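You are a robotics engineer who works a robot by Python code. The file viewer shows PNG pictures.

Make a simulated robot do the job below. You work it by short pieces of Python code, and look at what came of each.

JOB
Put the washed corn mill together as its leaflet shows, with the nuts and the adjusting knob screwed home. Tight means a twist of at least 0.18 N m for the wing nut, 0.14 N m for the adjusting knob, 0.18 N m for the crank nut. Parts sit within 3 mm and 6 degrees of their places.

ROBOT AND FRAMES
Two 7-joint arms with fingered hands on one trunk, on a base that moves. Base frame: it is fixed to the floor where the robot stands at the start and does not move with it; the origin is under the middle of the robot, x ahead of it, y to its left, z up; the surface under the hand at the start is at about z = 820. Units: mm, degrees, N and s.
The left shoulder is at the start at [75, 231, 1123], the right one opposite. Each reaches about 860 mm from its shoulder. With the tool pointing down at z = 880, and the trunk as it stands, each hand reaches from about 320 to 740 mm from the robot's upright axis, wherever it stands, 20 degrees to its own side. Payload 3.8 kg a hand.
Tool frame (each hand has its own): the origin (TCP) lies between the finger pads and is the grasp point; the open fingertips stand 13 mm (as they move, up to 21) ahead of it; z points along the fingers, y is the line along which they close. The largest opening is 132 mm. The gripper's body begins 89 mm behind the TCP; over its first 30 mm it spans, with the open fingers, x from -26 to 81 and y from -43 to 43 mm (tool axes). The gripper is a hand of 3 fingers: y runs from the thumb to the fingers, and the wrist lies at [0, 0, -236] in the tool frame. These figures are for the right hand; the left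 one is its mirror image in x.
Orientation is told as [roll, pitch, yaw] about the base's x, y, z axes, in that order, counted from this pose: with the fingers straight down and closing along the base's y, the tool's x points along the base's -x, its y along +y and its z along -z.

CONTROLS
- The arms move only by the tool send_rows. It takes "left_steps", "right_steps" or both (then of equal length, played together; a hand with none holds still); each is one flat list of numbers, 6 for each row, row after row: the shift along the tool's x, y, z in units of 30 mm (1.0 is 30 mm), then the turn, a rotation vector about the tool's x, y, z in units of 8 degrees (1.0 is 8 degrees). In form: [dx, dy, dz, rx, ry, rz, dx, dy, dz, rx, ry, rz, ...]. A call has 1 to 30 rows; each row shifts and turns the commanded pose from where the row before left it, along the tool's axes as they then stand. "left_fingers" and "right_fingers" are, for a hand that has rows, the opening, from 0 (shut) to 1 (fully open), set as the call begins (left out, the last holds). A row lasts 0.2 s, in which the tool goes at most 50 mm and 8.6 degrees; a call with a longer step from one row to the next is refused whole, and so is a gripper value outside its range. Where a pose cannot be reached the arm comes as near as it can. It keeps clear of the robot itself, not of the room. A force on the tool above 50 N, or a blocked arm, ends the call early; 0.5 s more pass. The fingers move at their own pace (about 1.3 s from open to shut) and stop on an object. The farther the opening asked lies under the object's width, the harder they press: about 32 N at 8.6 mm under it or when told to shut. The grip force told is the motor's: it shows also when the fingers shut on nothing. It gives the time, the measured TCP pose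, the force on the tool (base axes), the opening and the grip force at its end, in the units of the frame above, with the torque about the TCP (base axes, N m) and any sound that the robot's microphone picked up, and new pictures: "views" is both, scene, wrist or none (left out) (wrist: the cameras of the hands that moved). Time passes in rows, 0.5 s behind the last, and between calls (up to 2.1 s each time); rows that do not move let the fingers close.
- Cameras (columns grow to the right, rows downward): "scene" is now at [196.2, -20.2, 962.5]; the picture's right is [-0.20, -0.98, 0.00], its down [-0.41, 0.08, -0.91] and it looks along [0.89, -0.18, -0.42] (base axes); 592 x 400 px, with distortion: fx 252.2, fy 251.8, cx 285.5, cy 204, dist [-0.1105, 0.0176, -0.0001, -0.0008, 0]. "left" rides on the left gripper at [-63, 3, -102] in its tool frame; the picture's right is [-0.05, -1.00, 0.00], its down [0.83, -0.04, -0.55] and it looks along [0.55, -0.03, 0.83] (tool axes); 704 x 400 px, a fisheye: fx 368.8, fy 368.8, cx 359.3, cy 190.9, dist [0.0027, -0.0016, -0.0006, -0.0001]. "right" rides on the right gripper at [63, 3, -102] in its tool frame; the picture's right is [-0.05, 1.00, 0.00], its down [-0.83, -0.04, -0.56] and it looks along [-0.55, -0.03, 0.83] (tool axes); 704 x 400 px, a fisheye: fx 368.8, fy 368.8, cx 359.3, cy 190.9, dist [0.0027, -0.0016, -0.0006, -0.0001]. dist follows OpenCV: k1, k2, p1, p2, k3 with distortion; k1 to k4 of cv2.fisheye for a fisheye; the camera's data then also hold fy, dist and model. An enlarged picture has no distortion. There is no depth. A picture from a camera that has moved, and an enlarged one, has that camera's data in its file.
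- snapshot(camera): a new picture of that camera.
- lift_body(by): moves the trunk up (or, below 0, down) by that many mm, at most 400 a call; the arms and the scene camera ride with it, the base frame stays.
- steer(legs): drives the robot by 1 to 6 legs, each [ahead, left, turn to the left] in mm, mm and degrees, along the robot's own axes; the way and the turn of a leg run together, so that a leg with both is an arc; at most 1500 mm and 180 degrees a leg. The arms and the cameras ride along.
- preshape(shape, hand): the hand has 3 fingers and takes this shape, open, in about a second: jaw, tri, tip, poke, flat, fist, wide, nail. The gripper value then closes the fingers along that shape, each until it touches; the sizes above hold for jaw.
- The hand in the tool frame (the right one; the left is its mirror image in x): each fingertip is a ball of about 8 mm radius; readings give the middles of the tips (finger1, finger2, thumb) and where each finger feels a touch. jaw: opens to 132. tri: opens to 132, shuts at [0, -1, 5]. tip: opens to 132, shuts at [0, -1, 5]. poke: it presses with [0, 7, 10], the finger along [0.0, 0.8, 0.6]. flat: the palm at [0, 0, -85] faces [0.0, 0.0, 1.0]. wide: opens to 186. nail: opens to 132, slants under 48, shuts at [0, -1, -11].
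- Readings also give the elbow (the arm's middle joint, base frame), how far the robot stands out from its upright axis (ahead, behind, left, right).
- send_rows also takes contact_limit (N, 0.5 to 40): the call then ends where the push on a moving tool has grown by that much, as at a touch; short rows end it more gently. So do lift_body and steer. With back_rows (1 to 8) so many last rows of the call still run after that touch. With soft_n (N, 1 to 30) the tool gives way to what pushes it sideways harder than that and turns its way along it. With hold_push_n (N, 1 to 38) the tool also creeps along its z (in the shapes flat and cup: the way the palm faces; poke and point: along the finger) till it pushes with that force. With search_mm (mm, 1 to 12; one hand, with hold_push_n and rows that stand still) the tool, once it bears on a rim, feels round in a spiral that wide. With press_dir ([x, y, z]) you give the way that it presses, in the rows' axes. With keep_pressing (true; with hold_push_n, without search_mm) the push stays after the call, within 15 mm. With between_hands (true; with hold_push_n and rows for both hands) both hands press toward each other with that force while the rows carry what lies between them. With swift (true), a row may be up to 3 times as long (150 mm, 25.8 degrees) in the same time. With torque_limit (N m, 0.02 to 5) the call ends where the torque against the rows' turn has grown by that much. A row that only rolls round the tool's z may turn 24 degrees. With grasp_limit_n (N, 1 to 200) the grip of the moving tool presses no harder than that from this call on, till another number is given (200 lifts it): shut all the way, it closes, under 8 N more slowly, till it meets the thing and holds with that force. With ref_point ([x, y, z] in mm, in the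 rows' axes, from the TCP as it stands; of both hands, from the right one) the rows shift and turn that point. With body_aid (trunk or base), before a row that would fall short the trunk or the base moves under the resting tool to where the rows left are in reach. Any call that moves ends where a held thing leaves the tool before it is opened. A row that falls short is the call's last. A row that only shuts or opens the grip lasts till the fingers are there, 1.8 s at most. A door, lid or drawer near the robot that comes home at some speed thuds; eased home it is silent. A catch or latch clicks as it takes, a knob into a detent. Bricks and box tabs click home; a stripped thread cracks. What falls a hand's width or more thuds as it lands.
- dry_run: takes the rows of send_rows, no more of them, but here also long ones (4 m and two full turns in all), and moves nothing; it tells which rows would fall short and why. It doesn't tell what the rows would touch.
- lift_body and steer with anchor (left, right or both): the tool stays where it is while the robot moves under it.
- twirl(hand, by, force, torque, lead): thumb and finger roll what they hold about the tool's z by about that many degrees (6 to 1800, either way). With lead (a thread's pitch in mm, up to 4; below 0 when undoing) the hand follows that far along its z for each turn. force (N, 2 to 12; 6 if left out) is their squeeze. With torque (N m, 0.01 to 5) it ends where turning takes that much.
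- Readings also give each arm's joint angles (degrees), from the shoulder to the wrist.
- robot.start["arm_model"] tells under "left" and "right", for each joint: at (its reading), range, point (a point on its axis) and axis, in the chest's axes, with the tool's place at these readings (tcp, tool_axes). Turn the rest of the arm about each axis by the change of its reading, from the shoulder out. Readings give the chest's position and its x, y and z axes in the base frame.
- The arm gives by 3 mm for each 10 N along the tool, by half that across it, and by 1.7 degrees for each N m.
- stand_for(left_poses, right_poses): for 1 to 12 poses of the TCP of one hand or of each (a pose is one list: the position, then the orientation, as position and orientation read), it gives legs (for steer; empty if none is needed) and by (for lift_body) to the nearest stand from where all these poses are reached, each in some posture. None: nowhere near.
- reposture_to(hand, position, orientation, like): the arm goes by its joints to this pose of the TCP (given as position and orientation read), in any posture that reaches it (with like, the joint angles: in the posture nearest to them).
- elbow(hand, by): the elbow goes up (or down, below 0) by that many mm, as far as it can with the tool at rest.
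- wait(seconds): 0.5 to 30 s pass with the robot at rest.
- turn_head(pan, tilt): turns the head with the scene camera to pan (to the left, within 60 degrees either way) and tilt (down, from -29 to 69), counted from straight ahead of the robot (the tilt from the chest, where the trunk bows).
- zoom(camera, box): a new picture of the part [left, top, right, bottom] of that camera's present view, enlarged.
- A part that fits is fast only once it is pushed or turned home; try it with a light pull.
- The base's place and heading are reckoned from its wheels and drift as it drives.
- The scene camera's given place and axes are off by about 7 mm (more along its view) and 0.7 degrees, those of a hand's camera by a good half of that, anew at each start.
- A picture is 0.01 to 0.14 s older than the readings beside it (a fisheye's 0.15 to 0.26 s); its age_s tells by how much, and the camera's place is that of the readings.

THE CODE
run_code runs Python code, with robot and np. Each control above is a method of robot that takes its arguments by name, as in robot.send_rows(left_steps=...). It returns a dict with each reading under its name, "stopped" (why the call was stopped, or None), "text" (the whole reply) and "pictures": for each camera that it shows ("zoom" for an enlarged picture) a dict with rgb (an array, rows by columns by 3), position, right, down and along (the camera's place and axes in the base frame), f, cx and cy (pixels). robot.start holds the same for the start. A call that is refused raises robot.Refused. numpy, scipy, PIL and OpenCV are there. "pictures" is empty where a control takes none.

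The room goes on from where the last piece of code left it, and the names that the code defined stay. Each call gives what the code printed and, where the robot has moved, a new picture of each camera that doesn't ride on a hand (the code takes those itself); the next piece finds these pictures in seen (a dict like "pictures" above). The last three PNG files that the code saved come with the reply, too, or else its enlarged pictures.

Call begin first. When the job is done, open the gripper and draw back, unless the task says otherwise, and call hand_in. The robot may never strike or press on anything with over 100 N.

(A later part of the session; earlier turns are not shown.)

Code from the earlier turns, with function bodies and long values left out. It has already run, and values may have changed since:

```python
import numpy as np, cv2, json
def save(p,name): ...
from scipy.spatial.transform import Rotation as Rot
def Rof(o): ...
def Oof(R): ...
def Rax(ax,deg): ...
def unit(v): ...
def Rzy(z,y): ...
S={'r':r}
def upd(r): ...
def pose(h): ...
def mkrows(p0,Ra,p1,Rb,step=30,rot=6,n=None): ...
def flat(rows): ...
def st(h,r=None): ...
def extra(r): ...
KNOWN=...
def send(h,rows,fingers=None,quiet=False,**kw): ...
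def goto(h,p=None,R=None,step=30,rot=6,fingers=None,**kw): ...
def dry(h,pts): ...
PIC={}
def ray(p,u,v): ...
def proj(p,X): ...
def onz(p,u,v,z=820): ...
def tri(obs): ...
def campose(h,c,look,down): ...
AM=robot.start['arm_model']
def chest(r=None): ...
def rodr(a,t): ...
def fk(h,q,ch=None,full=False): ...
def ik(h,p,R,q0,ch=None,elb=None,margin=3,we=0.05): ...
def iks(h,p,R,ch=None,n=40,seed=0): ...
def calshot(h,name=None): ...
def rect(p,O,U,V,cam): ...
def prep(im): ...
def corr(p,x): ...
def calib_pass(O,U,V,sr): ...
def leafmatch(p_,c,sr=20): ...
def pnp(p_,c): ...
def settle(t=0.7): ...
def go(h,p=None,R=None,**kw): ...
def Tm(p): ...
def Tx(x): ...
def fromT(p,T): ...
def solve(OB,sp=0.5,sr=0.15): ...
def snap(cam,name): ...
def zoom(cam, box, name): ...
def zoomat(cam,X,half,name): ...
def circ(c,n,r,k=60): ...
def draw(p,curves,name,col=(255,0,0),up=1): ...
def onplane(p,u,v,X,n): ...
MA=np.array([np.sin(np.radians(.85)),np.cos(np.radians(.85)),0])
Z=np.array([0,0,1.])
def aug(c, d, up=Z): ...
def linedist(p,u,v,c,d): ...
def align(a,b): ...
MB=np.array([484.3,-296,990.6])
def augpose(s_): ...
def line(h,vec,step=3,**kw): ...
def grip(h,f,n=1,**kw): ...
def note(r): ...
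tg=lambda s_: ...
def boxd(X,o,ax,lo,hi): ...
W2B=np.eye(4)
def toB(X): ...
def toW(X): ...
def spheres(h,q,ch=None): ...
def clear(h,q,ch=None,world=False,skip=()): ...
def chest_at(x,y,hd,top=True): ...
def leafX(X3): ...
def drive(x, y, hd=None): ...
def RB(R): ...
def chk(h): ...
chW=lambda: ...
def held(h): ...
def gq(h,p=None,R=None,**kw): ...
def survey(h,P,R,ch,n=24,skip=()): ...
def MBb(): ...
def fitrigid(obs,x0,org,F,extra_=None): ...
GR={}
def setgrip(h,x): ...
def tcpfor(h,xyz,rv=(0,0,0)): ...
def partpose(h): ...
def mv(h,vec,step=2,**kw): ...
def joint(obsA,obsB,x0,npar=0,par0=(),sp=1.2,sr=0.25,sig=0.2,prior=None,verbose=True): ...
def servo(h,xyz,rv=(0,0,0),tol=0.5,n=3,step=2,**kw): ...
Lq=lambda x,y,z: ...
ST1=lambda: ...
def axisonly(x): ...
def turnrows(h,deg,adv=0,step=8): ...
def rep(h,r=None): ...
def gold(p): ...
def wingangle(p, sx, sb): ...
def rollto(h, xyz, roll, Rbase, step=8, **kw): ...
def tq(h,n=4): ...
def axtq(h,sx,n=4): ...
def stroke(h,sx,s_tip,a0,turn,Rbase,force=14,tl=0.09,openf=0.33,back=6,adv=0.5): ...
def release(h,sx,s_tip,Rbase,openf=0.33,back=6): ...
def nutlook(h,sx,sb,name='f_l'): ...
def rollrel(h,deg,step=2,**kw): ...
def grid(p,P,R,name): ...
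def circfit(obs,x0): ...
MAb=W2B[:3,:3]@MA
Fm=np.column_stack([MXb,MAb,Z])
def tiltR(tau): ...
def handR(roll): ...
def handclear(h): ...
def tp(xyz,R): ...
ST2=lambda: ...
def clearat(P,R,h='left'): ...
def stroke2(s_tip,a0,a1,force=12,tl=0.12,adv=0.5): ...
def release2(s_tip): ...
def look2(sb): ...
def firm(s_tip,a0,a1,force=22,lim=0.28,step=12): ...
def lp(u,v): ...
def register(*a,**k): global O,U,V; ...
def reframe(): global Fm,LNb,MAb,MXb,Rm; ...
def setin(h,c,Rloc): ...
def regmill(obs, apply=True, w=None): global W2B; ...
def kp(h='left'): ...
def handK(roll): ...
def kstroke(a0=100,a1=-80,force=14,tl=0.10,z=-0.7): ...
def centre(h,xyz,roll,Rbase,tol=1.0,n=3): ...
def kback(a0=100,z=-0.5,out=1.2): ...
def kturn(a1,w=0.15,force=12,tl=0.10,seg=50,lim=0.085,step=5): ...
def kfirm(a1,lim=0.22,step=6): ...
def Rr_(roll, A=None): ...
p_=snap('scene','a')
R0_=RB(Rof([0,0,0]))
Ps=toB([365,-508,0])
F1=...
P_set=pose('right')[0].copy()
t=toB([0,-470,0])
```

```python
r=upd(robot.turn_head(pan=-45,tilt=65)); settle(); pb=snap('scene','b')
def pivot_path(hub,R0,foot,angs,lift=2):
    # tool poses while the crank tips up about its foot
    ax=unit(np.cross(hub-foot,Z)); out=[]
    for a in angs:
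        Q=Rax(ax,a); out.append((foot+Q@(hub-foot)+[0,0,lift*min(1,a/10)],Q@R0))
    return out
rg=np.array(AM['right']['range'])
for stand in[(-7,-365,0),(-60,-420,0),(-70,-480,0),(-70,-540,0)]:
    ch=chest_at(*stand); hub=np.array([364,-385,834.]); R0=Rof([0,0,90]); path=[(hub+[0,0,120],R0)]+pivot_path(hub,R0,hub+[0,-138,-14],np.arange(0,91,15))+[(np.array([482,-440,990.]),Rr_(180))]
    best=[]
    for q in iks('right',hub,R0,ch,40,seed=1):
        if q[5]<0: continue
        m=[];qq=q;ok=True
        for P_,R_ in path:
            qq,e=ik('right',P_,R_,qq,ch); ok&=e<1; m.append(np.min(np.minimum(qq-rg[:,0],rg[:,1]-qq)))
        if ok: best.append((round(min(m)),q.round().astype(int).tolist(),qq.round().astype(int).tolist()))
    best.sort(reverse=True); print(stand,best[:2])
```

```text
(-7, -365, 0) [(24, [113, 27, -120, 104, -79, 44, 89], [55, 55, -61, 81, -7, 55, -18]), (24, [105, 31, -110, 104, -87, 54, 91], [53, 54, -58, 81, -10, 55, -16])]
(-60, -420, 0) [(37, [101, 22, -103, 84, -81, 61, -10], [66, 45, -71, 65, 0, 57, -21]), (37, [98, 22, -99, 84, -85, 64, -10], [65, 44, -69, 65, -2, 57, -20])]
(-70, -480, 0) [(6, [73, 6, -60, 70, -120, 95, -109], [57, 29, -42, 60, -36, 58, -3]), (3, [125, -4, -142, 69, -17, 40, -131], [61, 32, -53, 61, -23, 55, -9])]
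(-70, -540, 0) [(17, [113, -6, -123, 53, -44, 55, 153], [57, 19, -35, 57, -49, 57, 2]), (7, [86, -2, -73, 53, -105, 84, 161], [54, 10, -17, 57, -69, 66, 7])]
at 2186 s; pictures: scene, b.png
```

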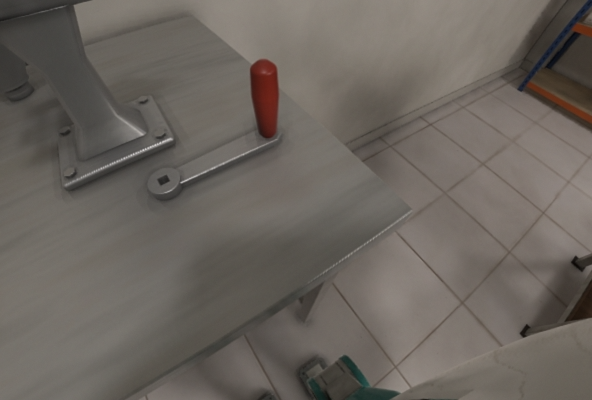

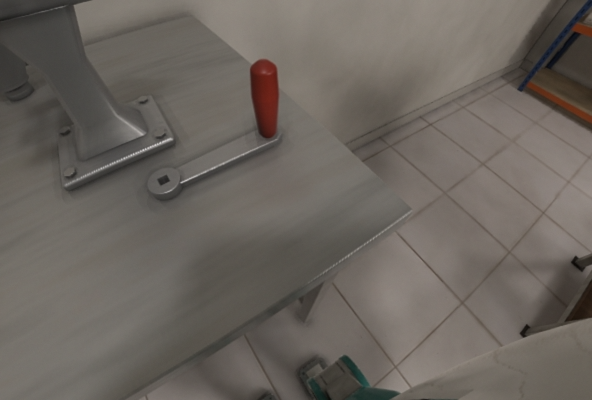

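```python
r=upd(robot.turn_head(pan=-8,tilt=25))
gq('right',[420,-584,1170],R0_,step=15); chk('right')
R90=Rof([0,0,91]); Pt=np.array([410,-500,1170.])
q,e=ik('right',Pt,R90,np.array([113,27,-120,104,-79,44,89.]),chest()); print(q,e)
r=upd(robot.reposture_to(hand='right',position=Pt.tolist(),orientation=[0,0,91],like=q.tolist())); note(r); settle(); chk('right'); st('right')
```

```text
>> stops so far: 1
  q [127.9, 74.6, -94.8, 104.1, 122.3, -92.7, -37.1] elbow [223.0, -806.7, 1377.0] clear (256.9, 'mill', 'wrist')
[ 140.02   62.07 -107.49  103.09  -49.05   82.6    57.61] 0.008035589890876844
   >> stops so far: 1
  q [139.7, 62.8, -105.6, 103.4, -49.9, 83.5, 58.7] elbow [237.1, -746.8, 1421.7] clear (231.1, 'mill', 'wrist')
right p [409.2, -499.8, 1170.5] o [0.0, -0.1, 91.0] F [-0.2, 0.1, -0.4] T [0.0, -0.02, -0.01] w 50.7 g 0.2 | stop: None
at 2196 s; pictures: scene
```

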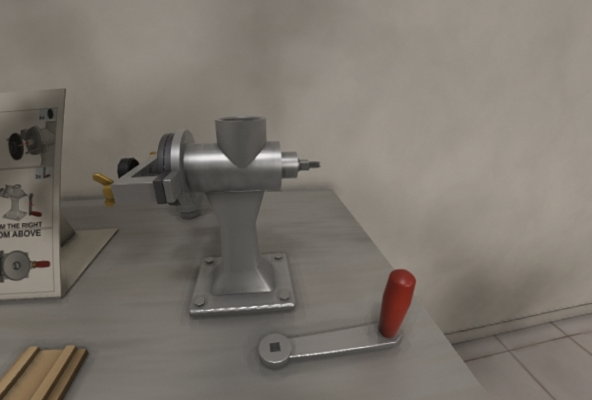

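```python
KNOWN=list(KNOWN)+['stops so far'] if not isinstance(KNOWN,set) else KNOWN|{'stops so far'}
gq('right',[485,-490,1050],R90,step=12); chk('right')
E_=MBb()-MAb*145
zoomat('right',E_,55,'e_r'); zoomat('scene',E_,24,'e_s'); zoomat('scene',MBb()-MAb*40,110,'e_s2')
```

```text
q [124.6, 53.4, -108.6, 94.8, -59.2, 72.1, 54.9] elbow [302.8, -717.8, 1360.1] clear (108.3, 'mill', 'wrist')
at 2199 s; pictures: scene, e_r.png, e_s.png, e_s2.png
```

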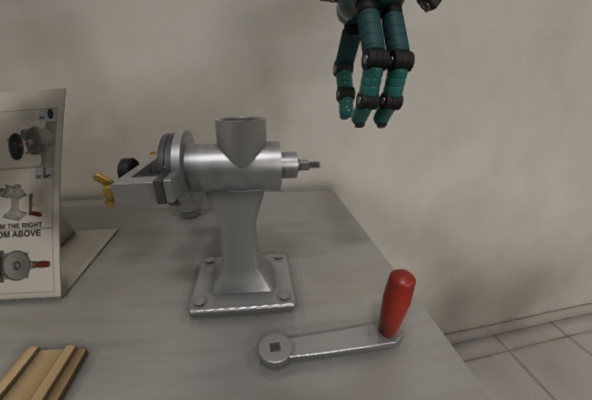

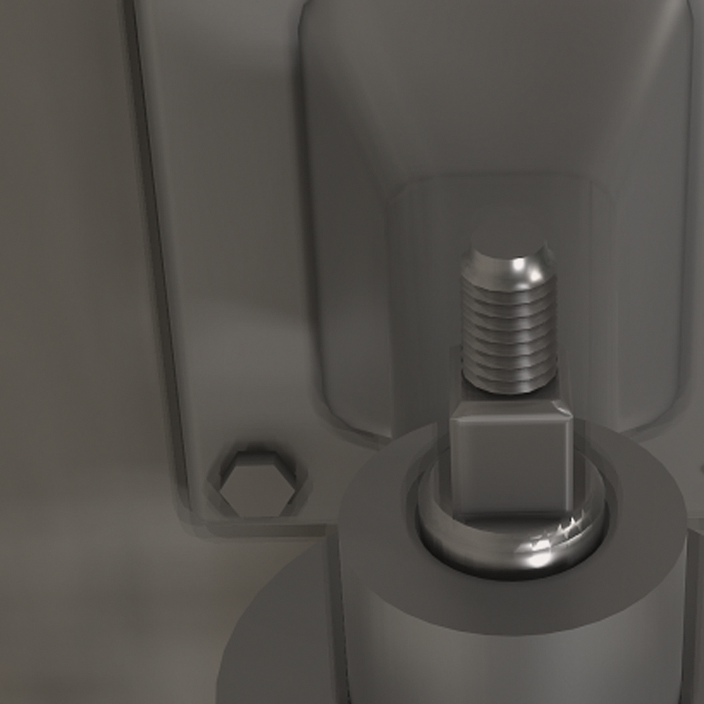

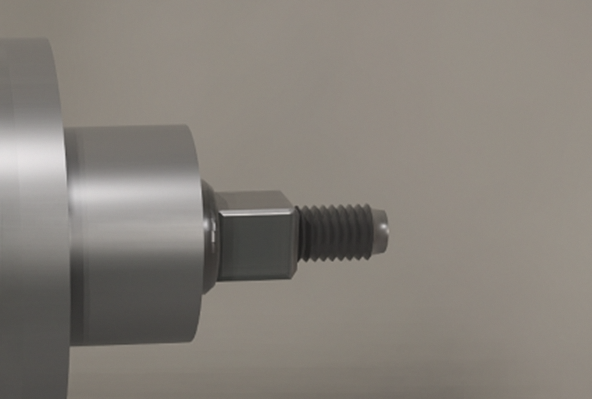

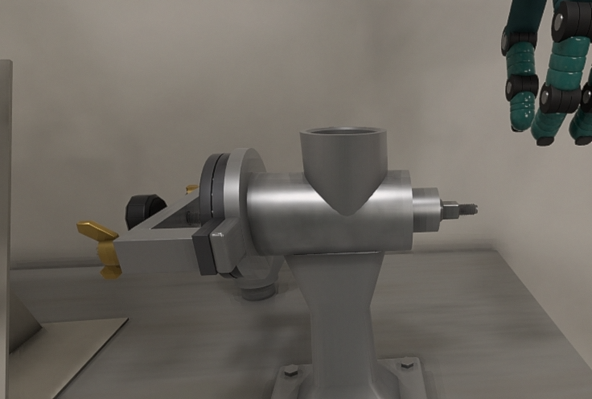

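```python
er,es=PIC['e_r'],PIC['e_s']
E={}
for k,a,b in[('tip',(510,231),(386,231)),('sq_out_near',(572,419),(291,212)),('sq_in_near',(571,513),(220,214)),('sq_out_far',(453,420),(280,191)),('sq_in_far',(454,513),(216,193))]:
    X,e=tri([(er,*a),(es,*b)]); E[k]=X; print(k,X,e,Fm.T@(X-MBb()))
gq('right',[400,-440,1040],R90,step=12); chk('right')
hub0=onz(PIC['a'],354,356,832); print(hub0)
gq('right',[hub0[0],hub0[1],960],R90,step=10); chk('right')
gq('right',[hub0[0],hub0[1],875],R90,step=8,contact_limit=8); chk('right')
zoomat('right',hub0,80,'c1'); zoomat('scene',hub0+[0,0,15],50,'c_s')
```

```text
tip [ 484.95 -451.42  989.36] [0.08, 0.08] [ -12.79 -155.25   -1.24]
sq_out_near [ 480.17 -436.48  993.98] [0.32, 0.32] [ -17.49 -140.28    3.38]
sq_in_near [ 480.25 -426.68  993.99] [0.33, 0.33] [ -17.35 -130.48    3.39]
sq_out_far [ 489.78 -436.93  994.39] [0.31, 0.31] [  -7.88 -140.78    3.79]
sq_in_far [ 489.89 -427.65  994.52] [0.56, 0.56] [  -7.71 -131.51    3.92]
  q [129.5, 50.7, -108.3, 110.8, -60.0, 65.6, 72.0] elbow [296.3, -694.8, 1389.7] clear (102.5, 'mill', 'wrist')
[ 375.63 -387.43  832.  ]
  q [124.6, 37.8, -110.9, 111.3, -67.3, 54.8, 84.0] elbow [326.3, -631.5, 1360.0] clear (55.1, 'mill', 'wrist')
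  q [116.8, 31.7, -116.4, 108.9, -76.9, 47.4, 88.9] elbow [347.7, -615.4, 1307.4] clear (39.0, 'mill', 'wrist')
at 2210 s; pictures: scene, c1.png, c_s.png
```

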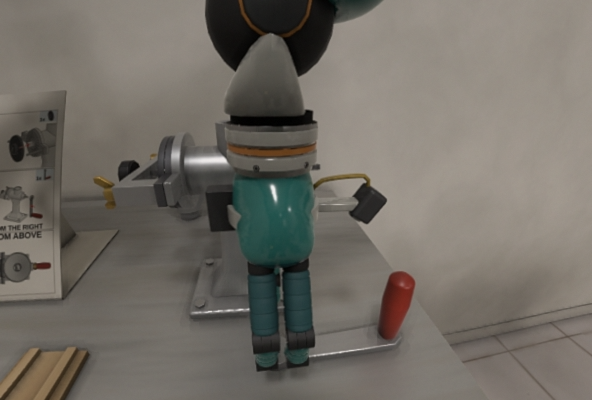

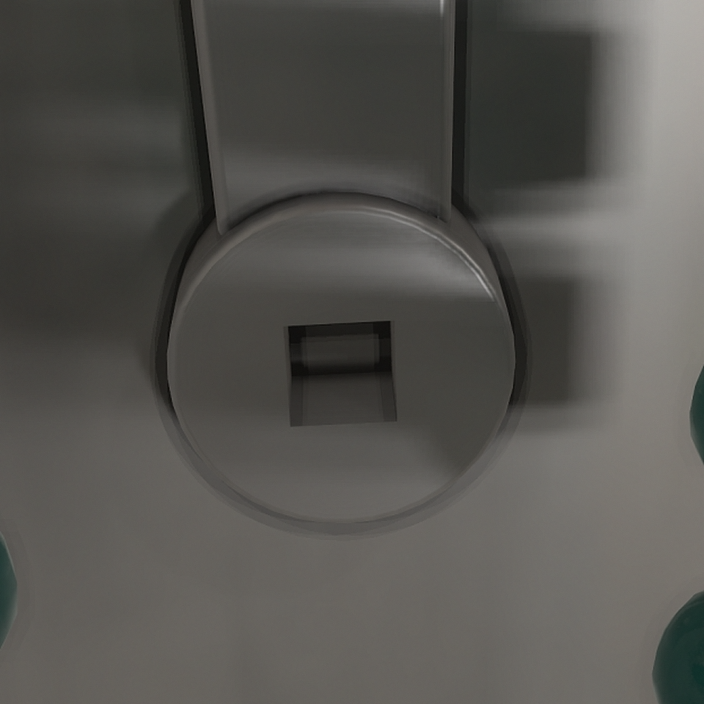

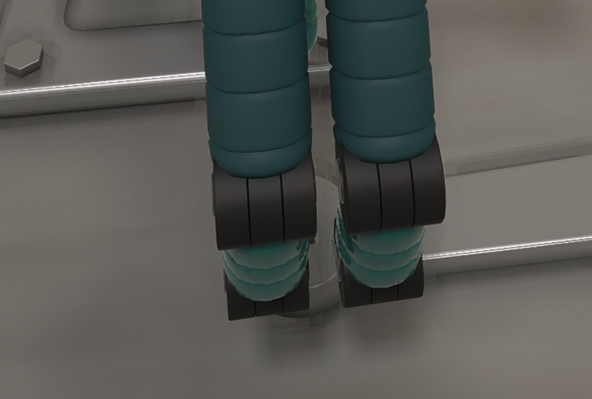

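```python
def set_axis(Xtip,yaw_dir,s_tip=-155.3):
    global W2B
    A=unit(yaw_dir); ang=np.degrees(np.arctan2(A[1],A[0])-np.arctan2(MA[1],MA[0])); T=np.eye(4); T[:3,:3]=Rax([0,0,1],ang)
    c=np.array(Xtip,float)-A*s_tip; T[:3,3]=c-T[:3,:3]@MB; T[2,3]=c[2]-MB[2]; W2B=T; reframe(); print(MBb(),MAb)
set_axis(E['tip'],[0.006,1,0])
c1=PIC['c1']; SQ=np.array([onz(c1,u,v,832) for u,v in[(288,326),(391,321),(397,421),(290,427)]]); HUB=SQ.mean(0); print(HUB,[np.linalg.norm(SQ[i]-SQ[i-1]).round(2) for i in range(4)])
ad=onz(c1,219,225,828)+onz(c1,450,215,828)-onz(c1,192,0,828)-onz(c1,454,0,828); print(np.degrees(np.arctan2(ad[1],ad[0])), np.degrees(np.arctan2(*((SQ[2]+SQ[3]-SQ[0]-SQ[1])[[1,0]]))))
print(np.linalg.norm(onz(c1,168,365,831)-onz(c1,515,360,831)))
```

```text
[ 485.88 -296.12  989.36] [0.01 1.   0.  ]
[ 376.31 -386.92  832.  ] [np.float64(10.6), np.float64(9.77), np.float64(10.49), np.float64(10.57)]
91.48862423393558 90.86148695809565
33.653880495622914
at 2210 s; pictures: none, as the robot has not moved
```

```python
Ph=HUB-R90@[0,1.1,0]
grip('right',0.33)
gq('right',[Ph[0],Ph[1],848],R90,step=5,contact_limit=5); st('right')
gq('right',[Ph[0],Ph[1],840],R90,step=3,contact_limit=4); st('right')
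r=upd(robot.send_rows(right_steps=[0.]*6*8,hold_push_n=4)); note(r); st('right'); print(S['r']['right_fingertips'])
zoomat('right',HUB,100,'c2')
```

```text
right p [379.3, -386.0, 848.0] o [-0.1, 0.1, 91.5] F [-0.3, -0.1, 0.2] T [-0.01, 0.02, 0.02] w 42.2 g 0.1 | stop: None
right p [375.8, -387.9, 837.7] o [-0.1, -0.1, 91.0] F [0.4, 0.8, -0.4] T [0.0, 0.0, -0.02] w 42.2 g 0.0 | stop: None
   >> right_touch: [[10.9, 29.5, 13.2], [-11.9, 28.6, 13.8], -]
right p [375.8, -386.7, 834.5] o [0.0, -0.1, 91.1] F [0.3, 0.5, 4.0] T [0.01, 0.1, 0.02] w 44.1 g 0.2 | stop: None
[[11.5, 30.2, 4.1], [-11.6, 28.5, 5.5], [-0.2, -31.1, 3.2]]
at 2217 s; pictures: scene, c2.png
```

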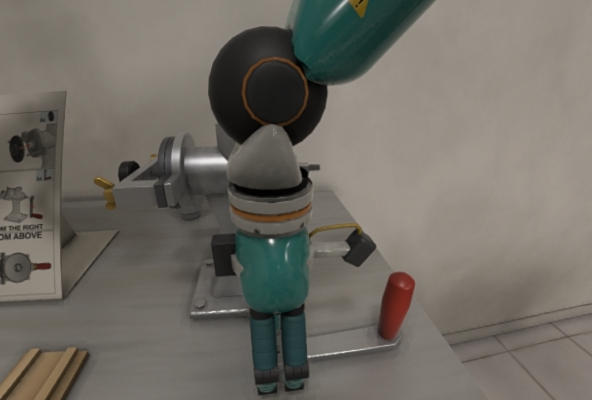

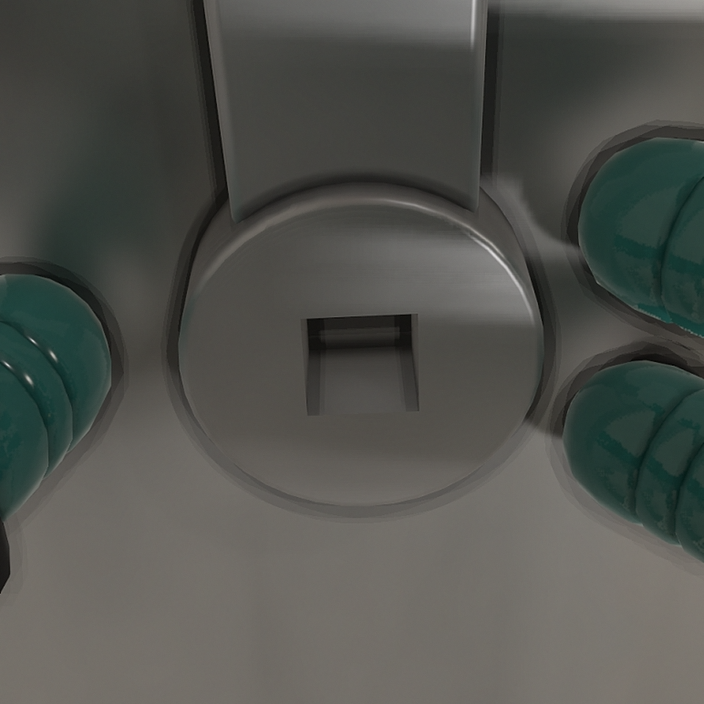

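```python
r=send('right',[[0,0,0,-0.1,0,0]],quiet=True); 
r=upd(robot.send_rows(right_steps=[0.]*6*6,hold_push_n=5)); note(r); st('right')
r=upd(robot.send_rows(right_steps=[0.]*6*8,right_fingers=0.13,hold_push_n=5,grasp_limit_n=30)); note(r); settle(1); st('right'); held('right'); print(S['r']['right_fingertips'])
zoomat('right',HUB,100,'c2'); zoomat('scene',HUB+[0,0,5],30,'c_s')
```

```text
>> right_touch: [-, -, [-0.3, -33.6, 13.4]]
right p [375.5, -386.6, 834.6] o [0.8, 0.0, 91.0] F [-0.7, 0.2, 3.8] T [-0.02, -0.08, -0.01] w 43.6 g 0.1 | stop: None
   >> right_touch: [[9.2, 17.3, 5.3], [-8.9, 16.7, 4.3], [0.4, -14.7, 3.6]]
right p [378.5, -387.0, 832.8] o [1.1, -0.1, 91.0] F [0.0, -0.6, 5.4] T [-0.03, 0.04, 0.04] w 28.2 g 30.6 | stop: None
   held [378.5, -387.0, 832.8] [0.11, -0.46, 5.2] 28.2 30.6 [[9.4, 16.1, 5.4], [-8.4, 16.4, 4.0], [0.3, -15.0, 3.5]]
[[12.0, 22.0, 5.4], [-11.9, 20.3, 4.7], [0.1, -20.7, 3.6]]
at 2223 s; pictures: scene, c2.png, c_s.png
```

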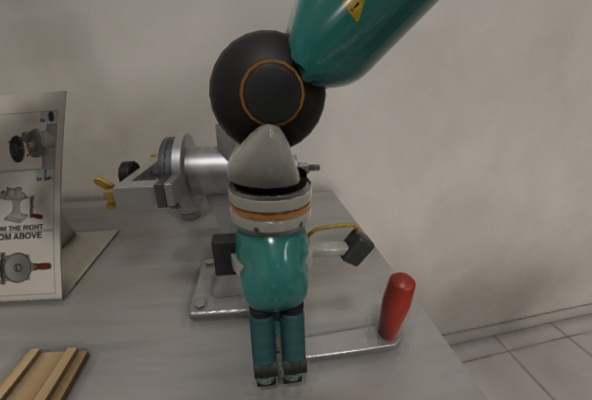

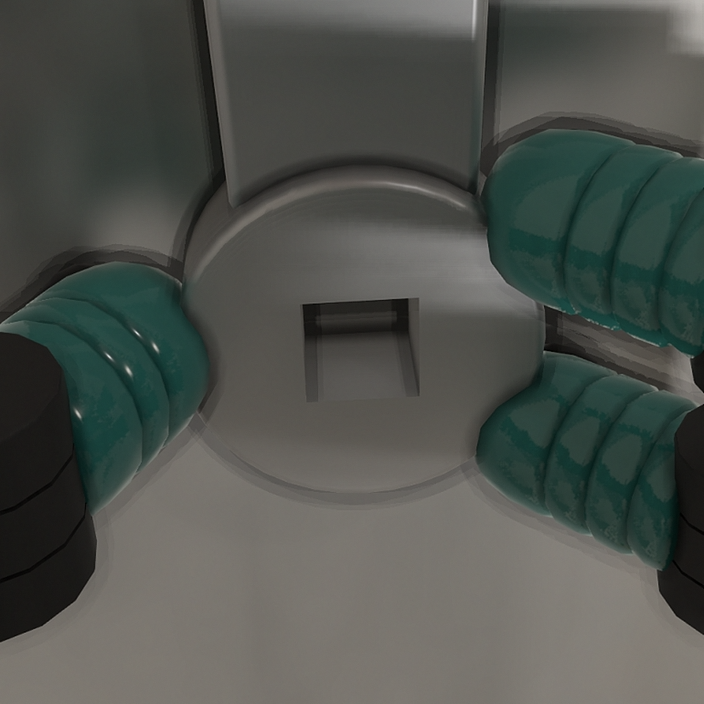

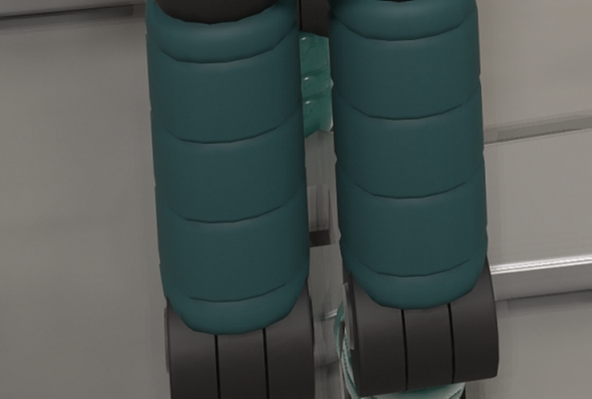

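```python
P0,RP0=pose('right'); P0=P0+[0,0,0.8]; FOOT=np.array([P0[0]+2.4,P0[1]-138,820.])
def tilt_to(a0,a1,lift0,lift1,da=2.5):
    ax=unit(np.cross((P0-FOOT)*[1,1,0],Z)); n=int(np.ceil((a1-a0)/da)); P,R=pose('right'); rows=[]
    for a,l in zip(np.linspace(a0,a1,n+1)[1:],np.linspace(lift0,lift1,n+1)[1:]):
        Q=Rax(ax,a); Pn,Rn=FOOT+Q@(P0-FOOT)+[0,0,l],Q@RP0; rows+=mkrows(P,R,Pn,Rn,n=1); P,R=Pn,Rn
    return rows
ax=unit(np.cross((P0-FOOT)*[1,1,0],Z)); print(ax, Rax(ax,30)@(P0-FOOT))
print(robot.dry_run(right_steps=flat(tilt_to(0,90,0,10,da=3.1)))['text'])
r=send('right',tilt_to(0,10,0,0.5,da=1.5),quiet=True); note(r); settle(); st('right'); held('right')
zoomat('scene',HUB+[0,-60,15],90,'c_s'); zoomat('right',pose('right')[0],100,'c3')
```

```text
[ 1.    0.02 -0.  ] [ -1.96 112.71  80.79]
every row is in reach
right fingertips at the last pose, as now bent (base frame): [[358.0, -534.0, 955.0], [358.0, -534.0, 979.0], [400.0, -535.0, 967.0]]
   >> right_touch: [[8.6, 16.1, 4.9], [-9.0, 16.1, 4.9], [-0.5, -15.2, 3.4]]
right p [375.8, -390.4, 857.9] o [0.7, -10.0, 91.0] F [0.4, -0.2, -0.3] T [0.0, 0.0, 0.04] w 27.6 g 30.3 | stop: None
   held [375.8, -390.4, 857.9] [0.26, -0.32, -0.81] 27.6 30.3 [[8.7, 15.7, 4.9], [-9.2, 16.2, 4.2], [-0.4, -15.1, 2.6]]
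at 2225 s; pictures: scene, c_s.png, c3.png
```

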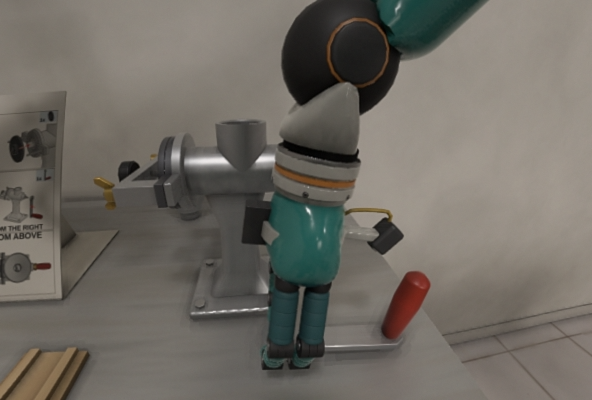

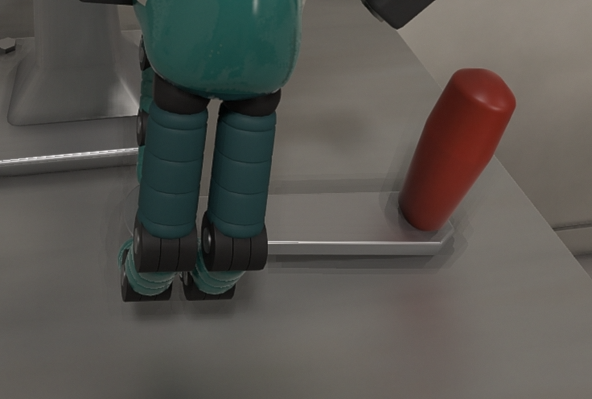

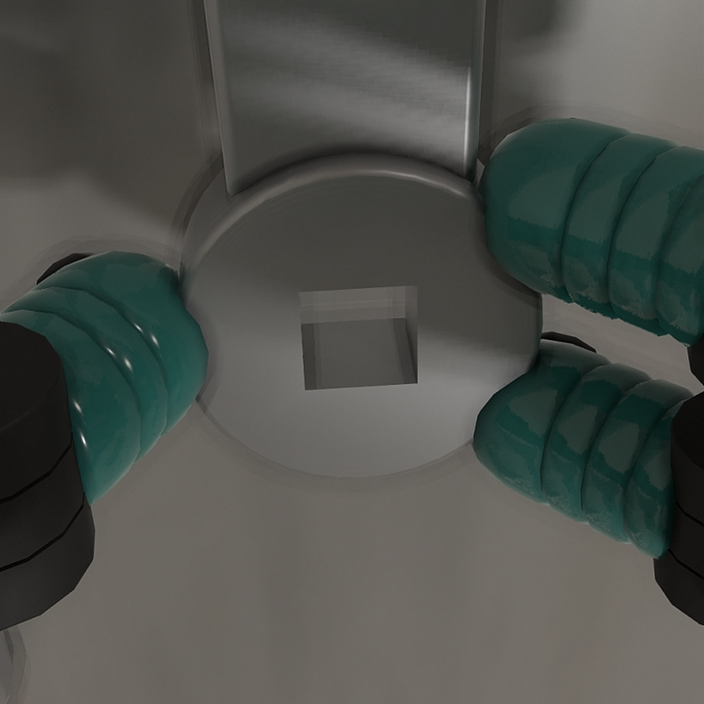

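```python
r=send('right',tilt_to(10,45,0.5,0.5,da=2),quiet=True); note(r); settle(); st('right'); held('right'); chk('right')
zoomat('right',pose('right')[0],100,'c2')
w=S['r']['right_gripper_width']
if w>25 and abs(S['r']['right_mean force'][2])<5:
    r=send('right',tilt_to(45,70,0.5,1.5,da=2),quiet=True); note(r); settle(); st('right'); held('right')
    r=send('right',tilt_to(70,90,1.5,14,da=2),quiet=True); note(r); settle(); st('right'); held('right'); chk('right')
zoomat('scene',pose('right')[0]-[0,20,60],110,'c_s'); zoomat('right',pose('right')[0],100,'c3')
```

```text
>> right_touch: [[9.5, 16.4, 3.2], [-9.0, 15.2, 3.8], [1.2, -15.5, 3.2]]
right p [380.8, -438.3, 928.2] o [1.2, -45.0, 90.6] F [0.2, -0.2, -1.4] T [-0.02, -0.02, 0.0] w 27.6 g 30.0 | stop: None
   held [380.8, -438.3, 928.2] [0.11, -0.03, -0.21] 27.6 30.0 [[8.8, 15.9, 3.6], [-9.5, 14.8, 4.2], [0.5, -15.9, 3.3]]
  q [87.4, 71.9, -97.2, 120.8, -57.3, 26.9, 38.3] elbow [260.6, -841.4, 1227.3] clear (64.9, 'mill', 'wrist')
   >> right_touch: [[9.5, 16.1, 4.2], [-9.3, 14.1, 4.5], [1.0, -15.7, 2.5]]
right p [378.2, -491.2, 956.0] o [1.3, -70.2, 91.3] F [-0.5, 0.7, 1.7] T [-0.02, -0.04, 0.02] w 27.8 g 30.3 | stop: None
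   held [378.2, -491.2, 956.0] [0.0, -0.2, 1.11] 27.8 30.3 [[8.2, 15.9, 3.6], [-9.5, 15.2, 3.7], [0.1, -15.7, 2.9]]
   >> right_touch: [[9.8, 15.1, 3.7], [-9.6, 14.9, 4.3], [0.2, -16.2, 3.4]]
right p [380.6, -538.2, 972.5] o [-3.3, -89.8, 95.0] F [-1.2, 0.5, -2.3] T [0.03, 0.0, 0.03] w 27.5 g 30.0 | stop: None
   held [380.6, -538.2, 972.5] [0.05, 0.19, -2.39] 27.5 30.0 [[9.1, 15.3, 3.7], [-8.8, 15.7, 4.0], [0.9, -15.3, 3.9]]
  q [37.0, 75.8, -57.1, 99.9, -1.5, 60.6, -29.7] elbow [155.9, -902.1, 1109.9] clear (184.8, 'mill', 'cam')
at 2237 s; pictures: scene, c2.png, c_s.png, c3.png
```

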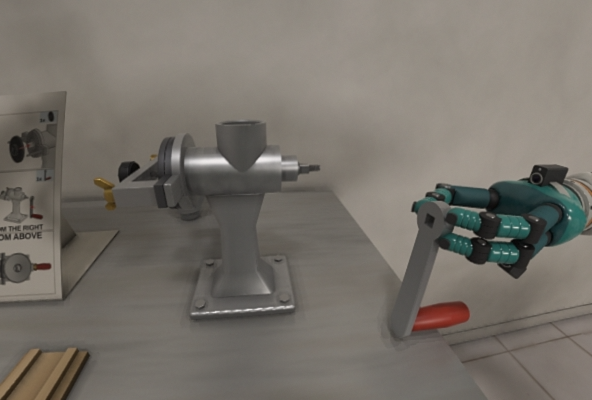

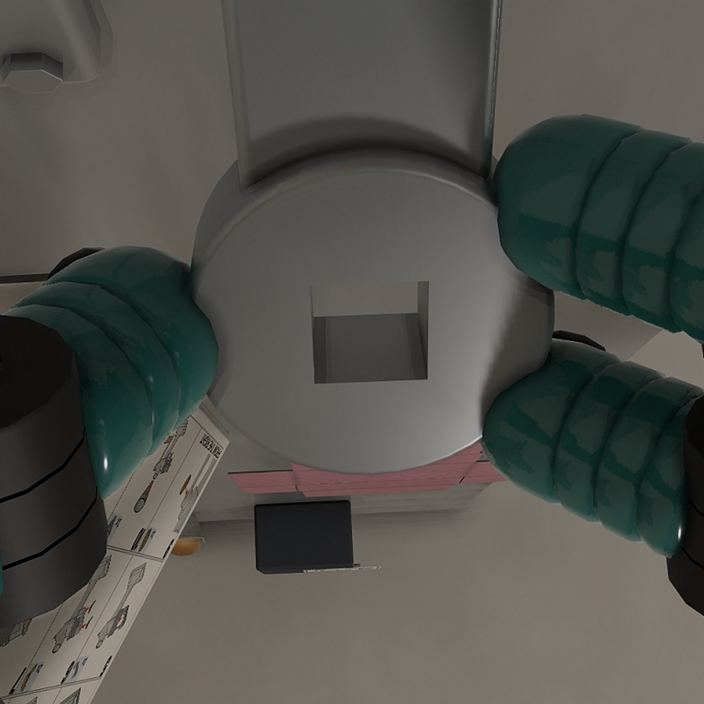

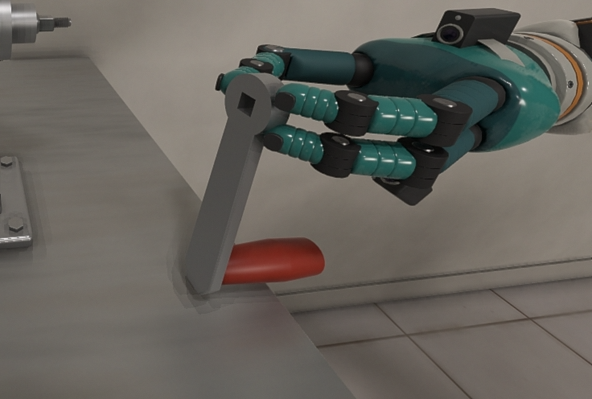

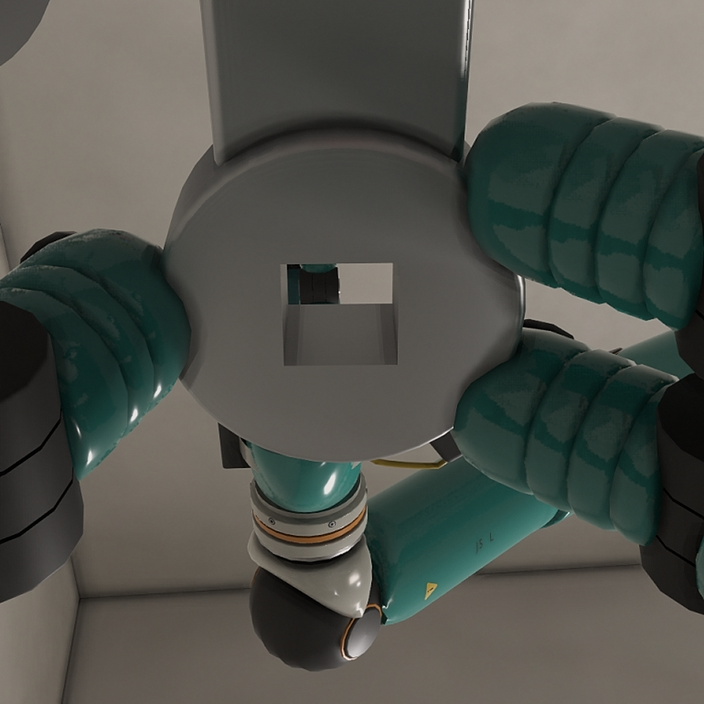

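```python
RC=Rr_(180,MAb)
Rloc=(Rax(Z,91)@np.eye(3)) # placeholder
P,R=pose('right'); GR['right']=(np.array([0.3,1.3,12.8]),Rax([1,0,0],-1.0)@RC.T@Fm)
print(partpose('right'))
gq('right',*tcpfor('right',[-60,-215,0]),step=8,rot=2); chk('right')
gq('right',*tcpfor('right',[0,-195,0]),step=8,rot=2); 
RL=Rof([0,0,90])
r=dry('left',[([440,-280,1160],Rof([0,0,135])),([485,-440,1095],RL)])
gq('left',[440,-280,1160],Rof([0,0,135]),step=15); gq('left',[485,-440,1095],RL,step=12); chk('left')
servo('right',[0,-170,0],step=4); held('right')
r=upd(robot.turn_head(pan=-15,tilt=22)); settle()
D_=MBb()+Fm@[0,-160,0]
zoomat('scene',D_,36,'i_s'); zoomat('left',D_,65,'i_l'); zoomat('right',D_+[0,-10,0],110,'i_r')
```

```text
[-105.58 -229.96  -17.2    -0.2    -0.01    3.04]
  q [41.8, 72.2, -56.4, 96.2, -1.5, 57.4, -25.3] elbow [176.2, -890.5, 1104.6] clear (161.0, 'mill', 'cam')
every row is in reach
left fingertips at the last pose, as now bent (base frame): [[457.0, -428.0, 1093.0], [457.0, -452.0, 1093.0], [512.0, -440.0, 1094.0]]
  q [124.9, 21.4, -96.2, 63.5, -55.0, 83.8, 61.2] elbow [321.0, -193.4, 1346.6] clear (137.6, 'mill', 'cam')
part [   0.44 -171.15    0.47    0.14   -0.15    0.04] F [0.09, 0.06, -2.2]
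   held [486.3, -480.1, 990.1] [0.09, 0.06, -2.2] 26.8 30.4 [[8.8, 15.4, 4.0], [-9.6, 15.3, 4.4], [0.8, -16.0, 4.0]]
at 2254 s; pictures: scene, i_s.png, i_l.png, i_r.png
```

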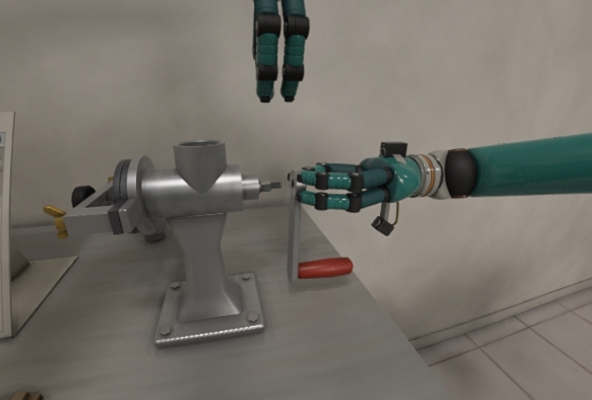

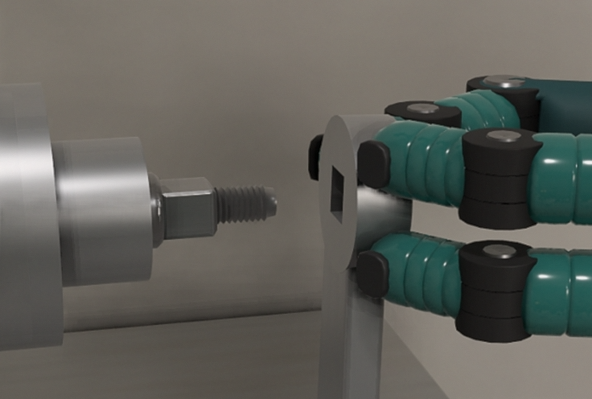

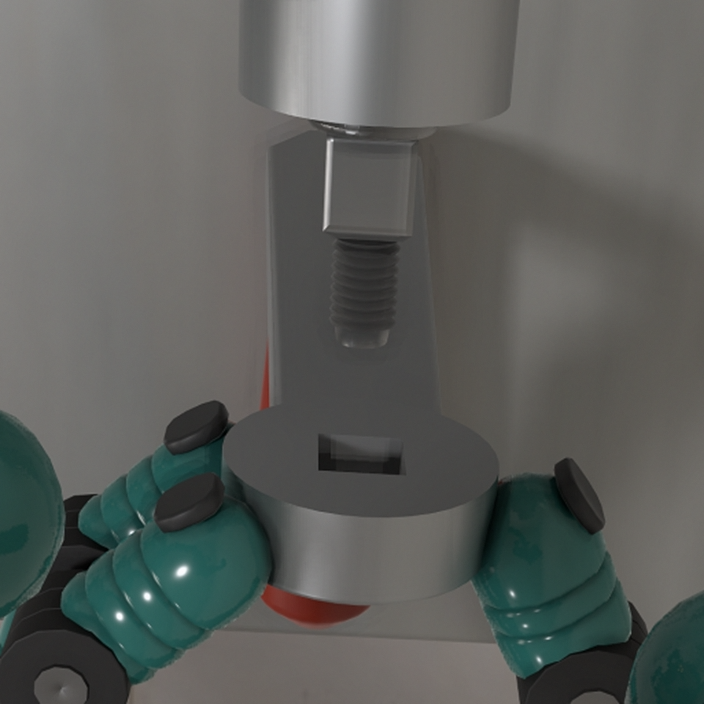

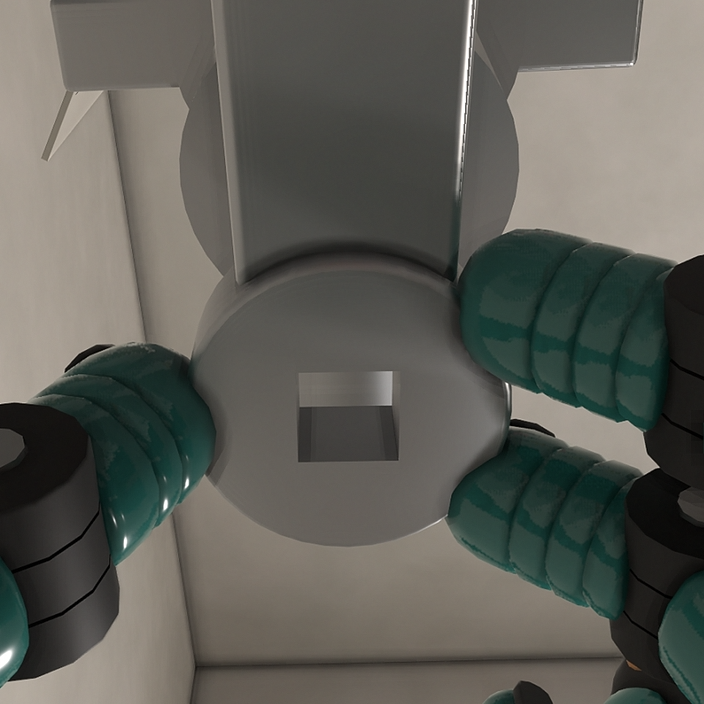

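```python
ps,pl,pr=PIC['i_s'],PIC['i_l'],PIC['i_r']
oA=[(pl,(-4.8,-140.5,4.8),325,231),(pl,(4.8,-140.5,4.8),412,234),(pl,('l',(-4.8,0,4.8),(0,1,0)),328,145),(pl,('l',(4.8,0,4.8),(0,1,0)),415,147),(pl,('c',-155.3,2.9),361,348),
    (ps,(-4.8,-140.5,4.8),213,194),(ps,(-4.8,-131,4.8),164,196),(ps,(-4.8,-140.5,-4.8),213,235),(ps,('c',-155.3,2.9),277,203)]
q_=5.22
oB=[(pl,(-q_,0,q_),318,470),(pl,(q_,0,q_),405,474),(pl,(-q_,0,-q_),318,433),(pl,(q_,0,-q_),404,437),
    (ps,(q_,0,q_),333,165),(ps,(-q_,0,q_),343,177),(ps,(-q_,0,-q_),343,222),(ps,(q_,0,-q_),333,209),
    (pr,(q_,-12,-q_),297,372),(pr,(-q_,-12,-q_),400,371),(pr,(-q_,-12,q_),398,461),(pr,(q_,-12,q_),298,462),
    (pl,('c',0,16.7),362,516),(pl,('c',0,16.7),222,452),(pl,('c',0,16.7),499,468),
    (ps,('l',(-11,0,0),(0,0,1)),349,398),(ps,('l',(-11,0,0),(0,0,1)),350,275),(ps,('l',(11,0,0),(0,0,1)),318,395),
    (pl,('l',(-11,0,0),(0,0,1)),270,160),(pl,('l',(-11,0,0),(0,0,1)),281,398),(pl,('l',(11,0,0),(0,0,1)),421,175),(pl,('l',(11,0,0),(0,0,1)),440,410)]
x=joint(oA,oB,[0,-171,0,0,0,0]); print(partpose('right'))
```

```text
pose [   0.69 -169.05    0.73    2.06    1.94    0.1 ] sd [0.19 0.18 0.28 0.4  0.48 0.64] par []
res [0.45 0.3  0.05 0.15 0.33 0.48 0.32 0.33 0.51 0.15 0.08 0.12 0.27 0.25
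 0.6  0.34 0.54 0.1  0.13 0.01 0.12 0.03 0.29 0.24 0.83 0.07 0.15 1.74
 1.05 2.17 0.46]
cams [[-0.27 -1.76  0.1  -0.17 -0.13  0.02]
 [-0.06 -0.2  -0.16 -0.02 -0.12  0.44]
 [-0.57  0.16  0.18  0.01 -0.04  0.02]]
[   0.41 -171.15    0.36    0.07   -0.07    0.14]
at 2254 s; pictures: none, as the robot has not moved
```

```python
x=joint(oA,oB[:-4],x,verbose=False)
p_=snap('scene','a'); 
Rp=Fm@Rot.from_rotvec(np.radians(x[3:6])).as_matrix(); Pp=MBb()+Fm@x[:3]
cur=[Pp+np.array([[-11,0,-14],[-11,0,-133]])@Rp.T,Pp+np.array([[-11,-8,-14],[-11,-8,-133]])@Rp.T,Pp+np.array([[0,-8,-125],[0,-94,-125]])@Rp.T]
pz=zoomat('scene',Pp+[0,-30,-70],70,'c_s'); draw(pz,cur,'c_s')
setgrip('right',x)
servo('right',[0,-160,0],step=2,contact_limit=4)
zoomat('scene',D_,36,'i_s'); zoomat('left',D_,65,'i_l')
```

```text
pose [   0.69 -168.99    0.88    1.37    1.35    0.37] sd [0.19 0.18 0.25 0.39 0.62 0.67] par []
in tool [-0.22  1.06 14.96]
part [   0.42 -160.29   -0.46   -0.25    0.17   -0.33] F [-0.03, -0.1, -2.61]
at 2257 s; pictures: scene, c_s.png, i_s.png, i_l.png
```

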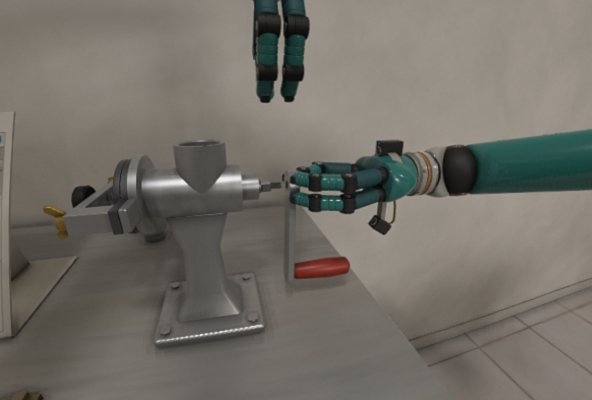

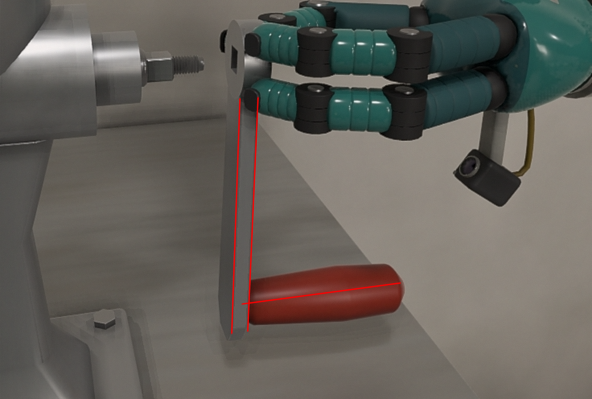

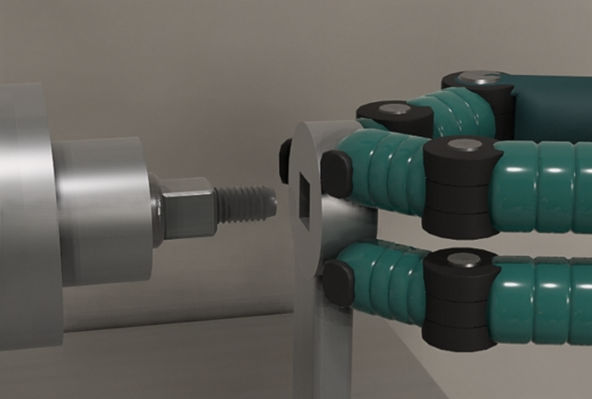

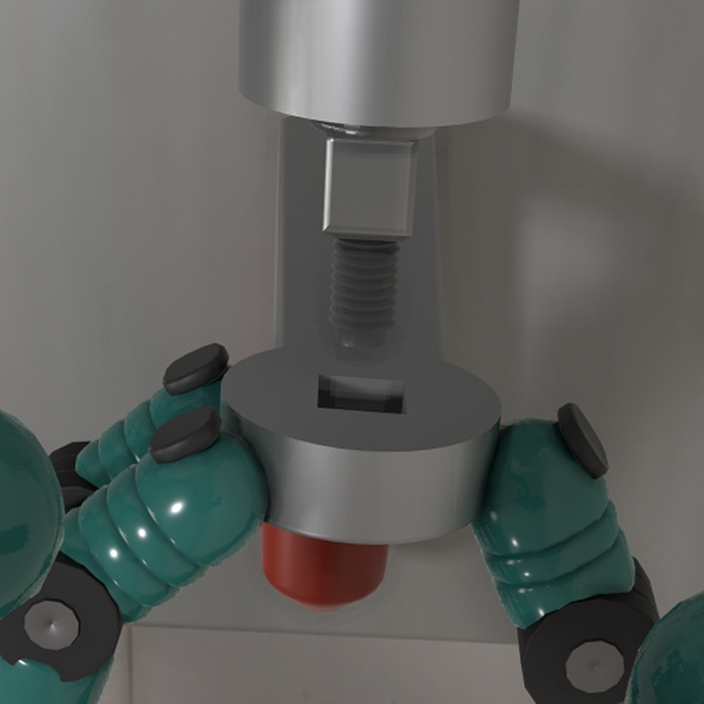

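```python
pp=partpose('right')
r=mv('right',Fm@[-pp[0]*0.5,-144.5-pp[1],-pp[2]*0.5],step=1.5,contact_limit=3)
pp=partpose('right')
zoomat('scene',D_+MAb*12,30,'i_s'); zoomat('left',D_+MAb*12,55,'i_l'); zoomat('right',pose('right')[0],70,'i_r')
```

```text
right done F [-0.2, 0.2, -3.2] -> [-0.28, 0.08, -2.46] T [0.05, 0.0, 0.03] w 26.8 g 29.8 part [   0.27 -145.39    0.36   -0.18    0.23   -0.13]
at 2260 s; pictures: scene, i_s.png, i_l.png, i_r.png
```

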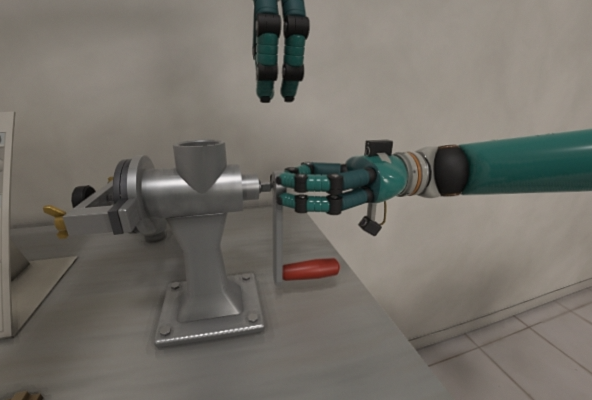

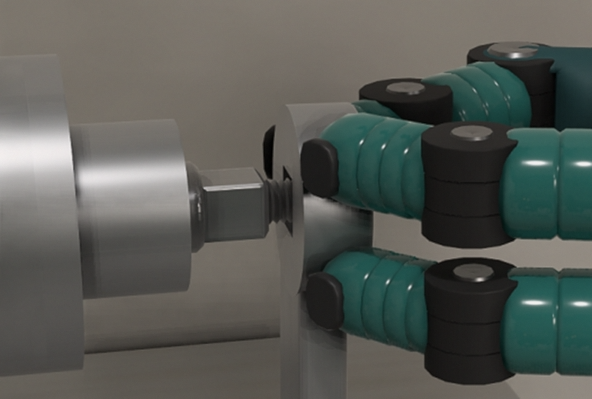

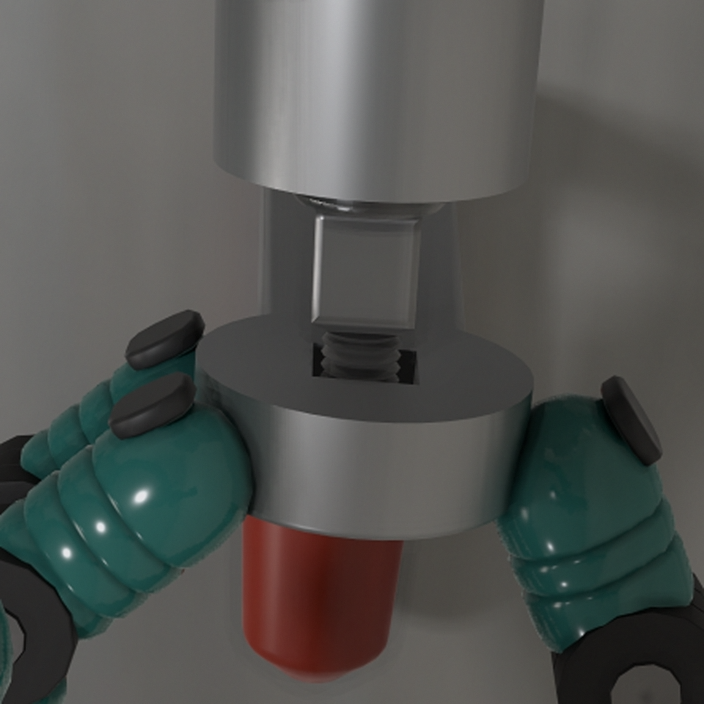

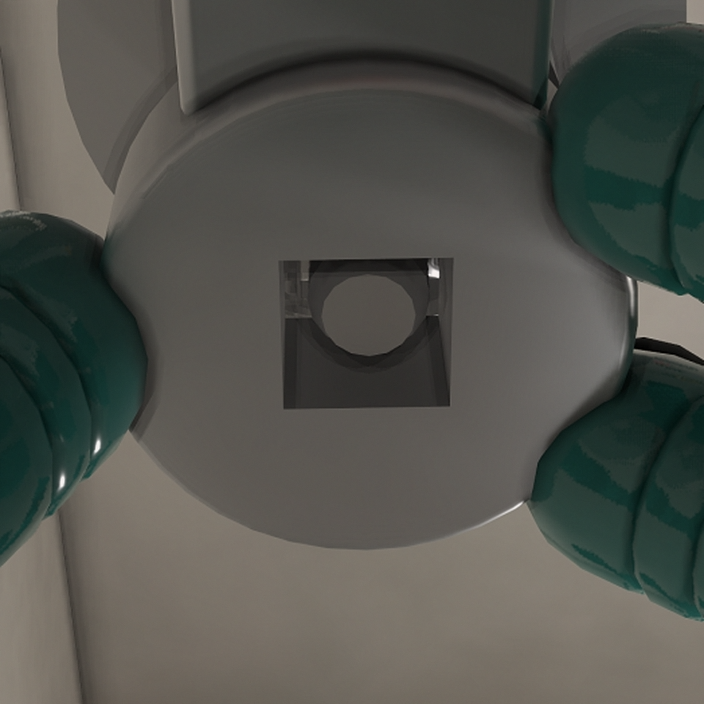

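```python
r=mv('right',Fm@[-0.5,3,-0.3],step=1,contact_limit=3)
if not r['stopped']: r=mv('right',Fm@[0,13,0],step=1,contact_limit=3)
zoomat('scene',D_+MAb*18,30,'i_s'); zoomat('left',D_+MAb*18,55,'i_l')
```

```text
right done F [-0.4, -0.6, -1.8] -> [0.03, -0.29, -2.59] T [0.03, 0.0, 0.0] w 26.8 g 30.0 part [  -0.91 -143.2     0.76   -0.18    0.23   -0.23]
   right stop F [0.7, 0.4, 0.3] -> [0.98, -0.22, -0.04] T [0.04, -0.01, -0.04] w 26.8 g 30.1 part [  -0.67 -133.59    1.17   -0.15    0.2    -0.23]
at 2266 s; pictures: scene, i_s.png, i_l.png
```

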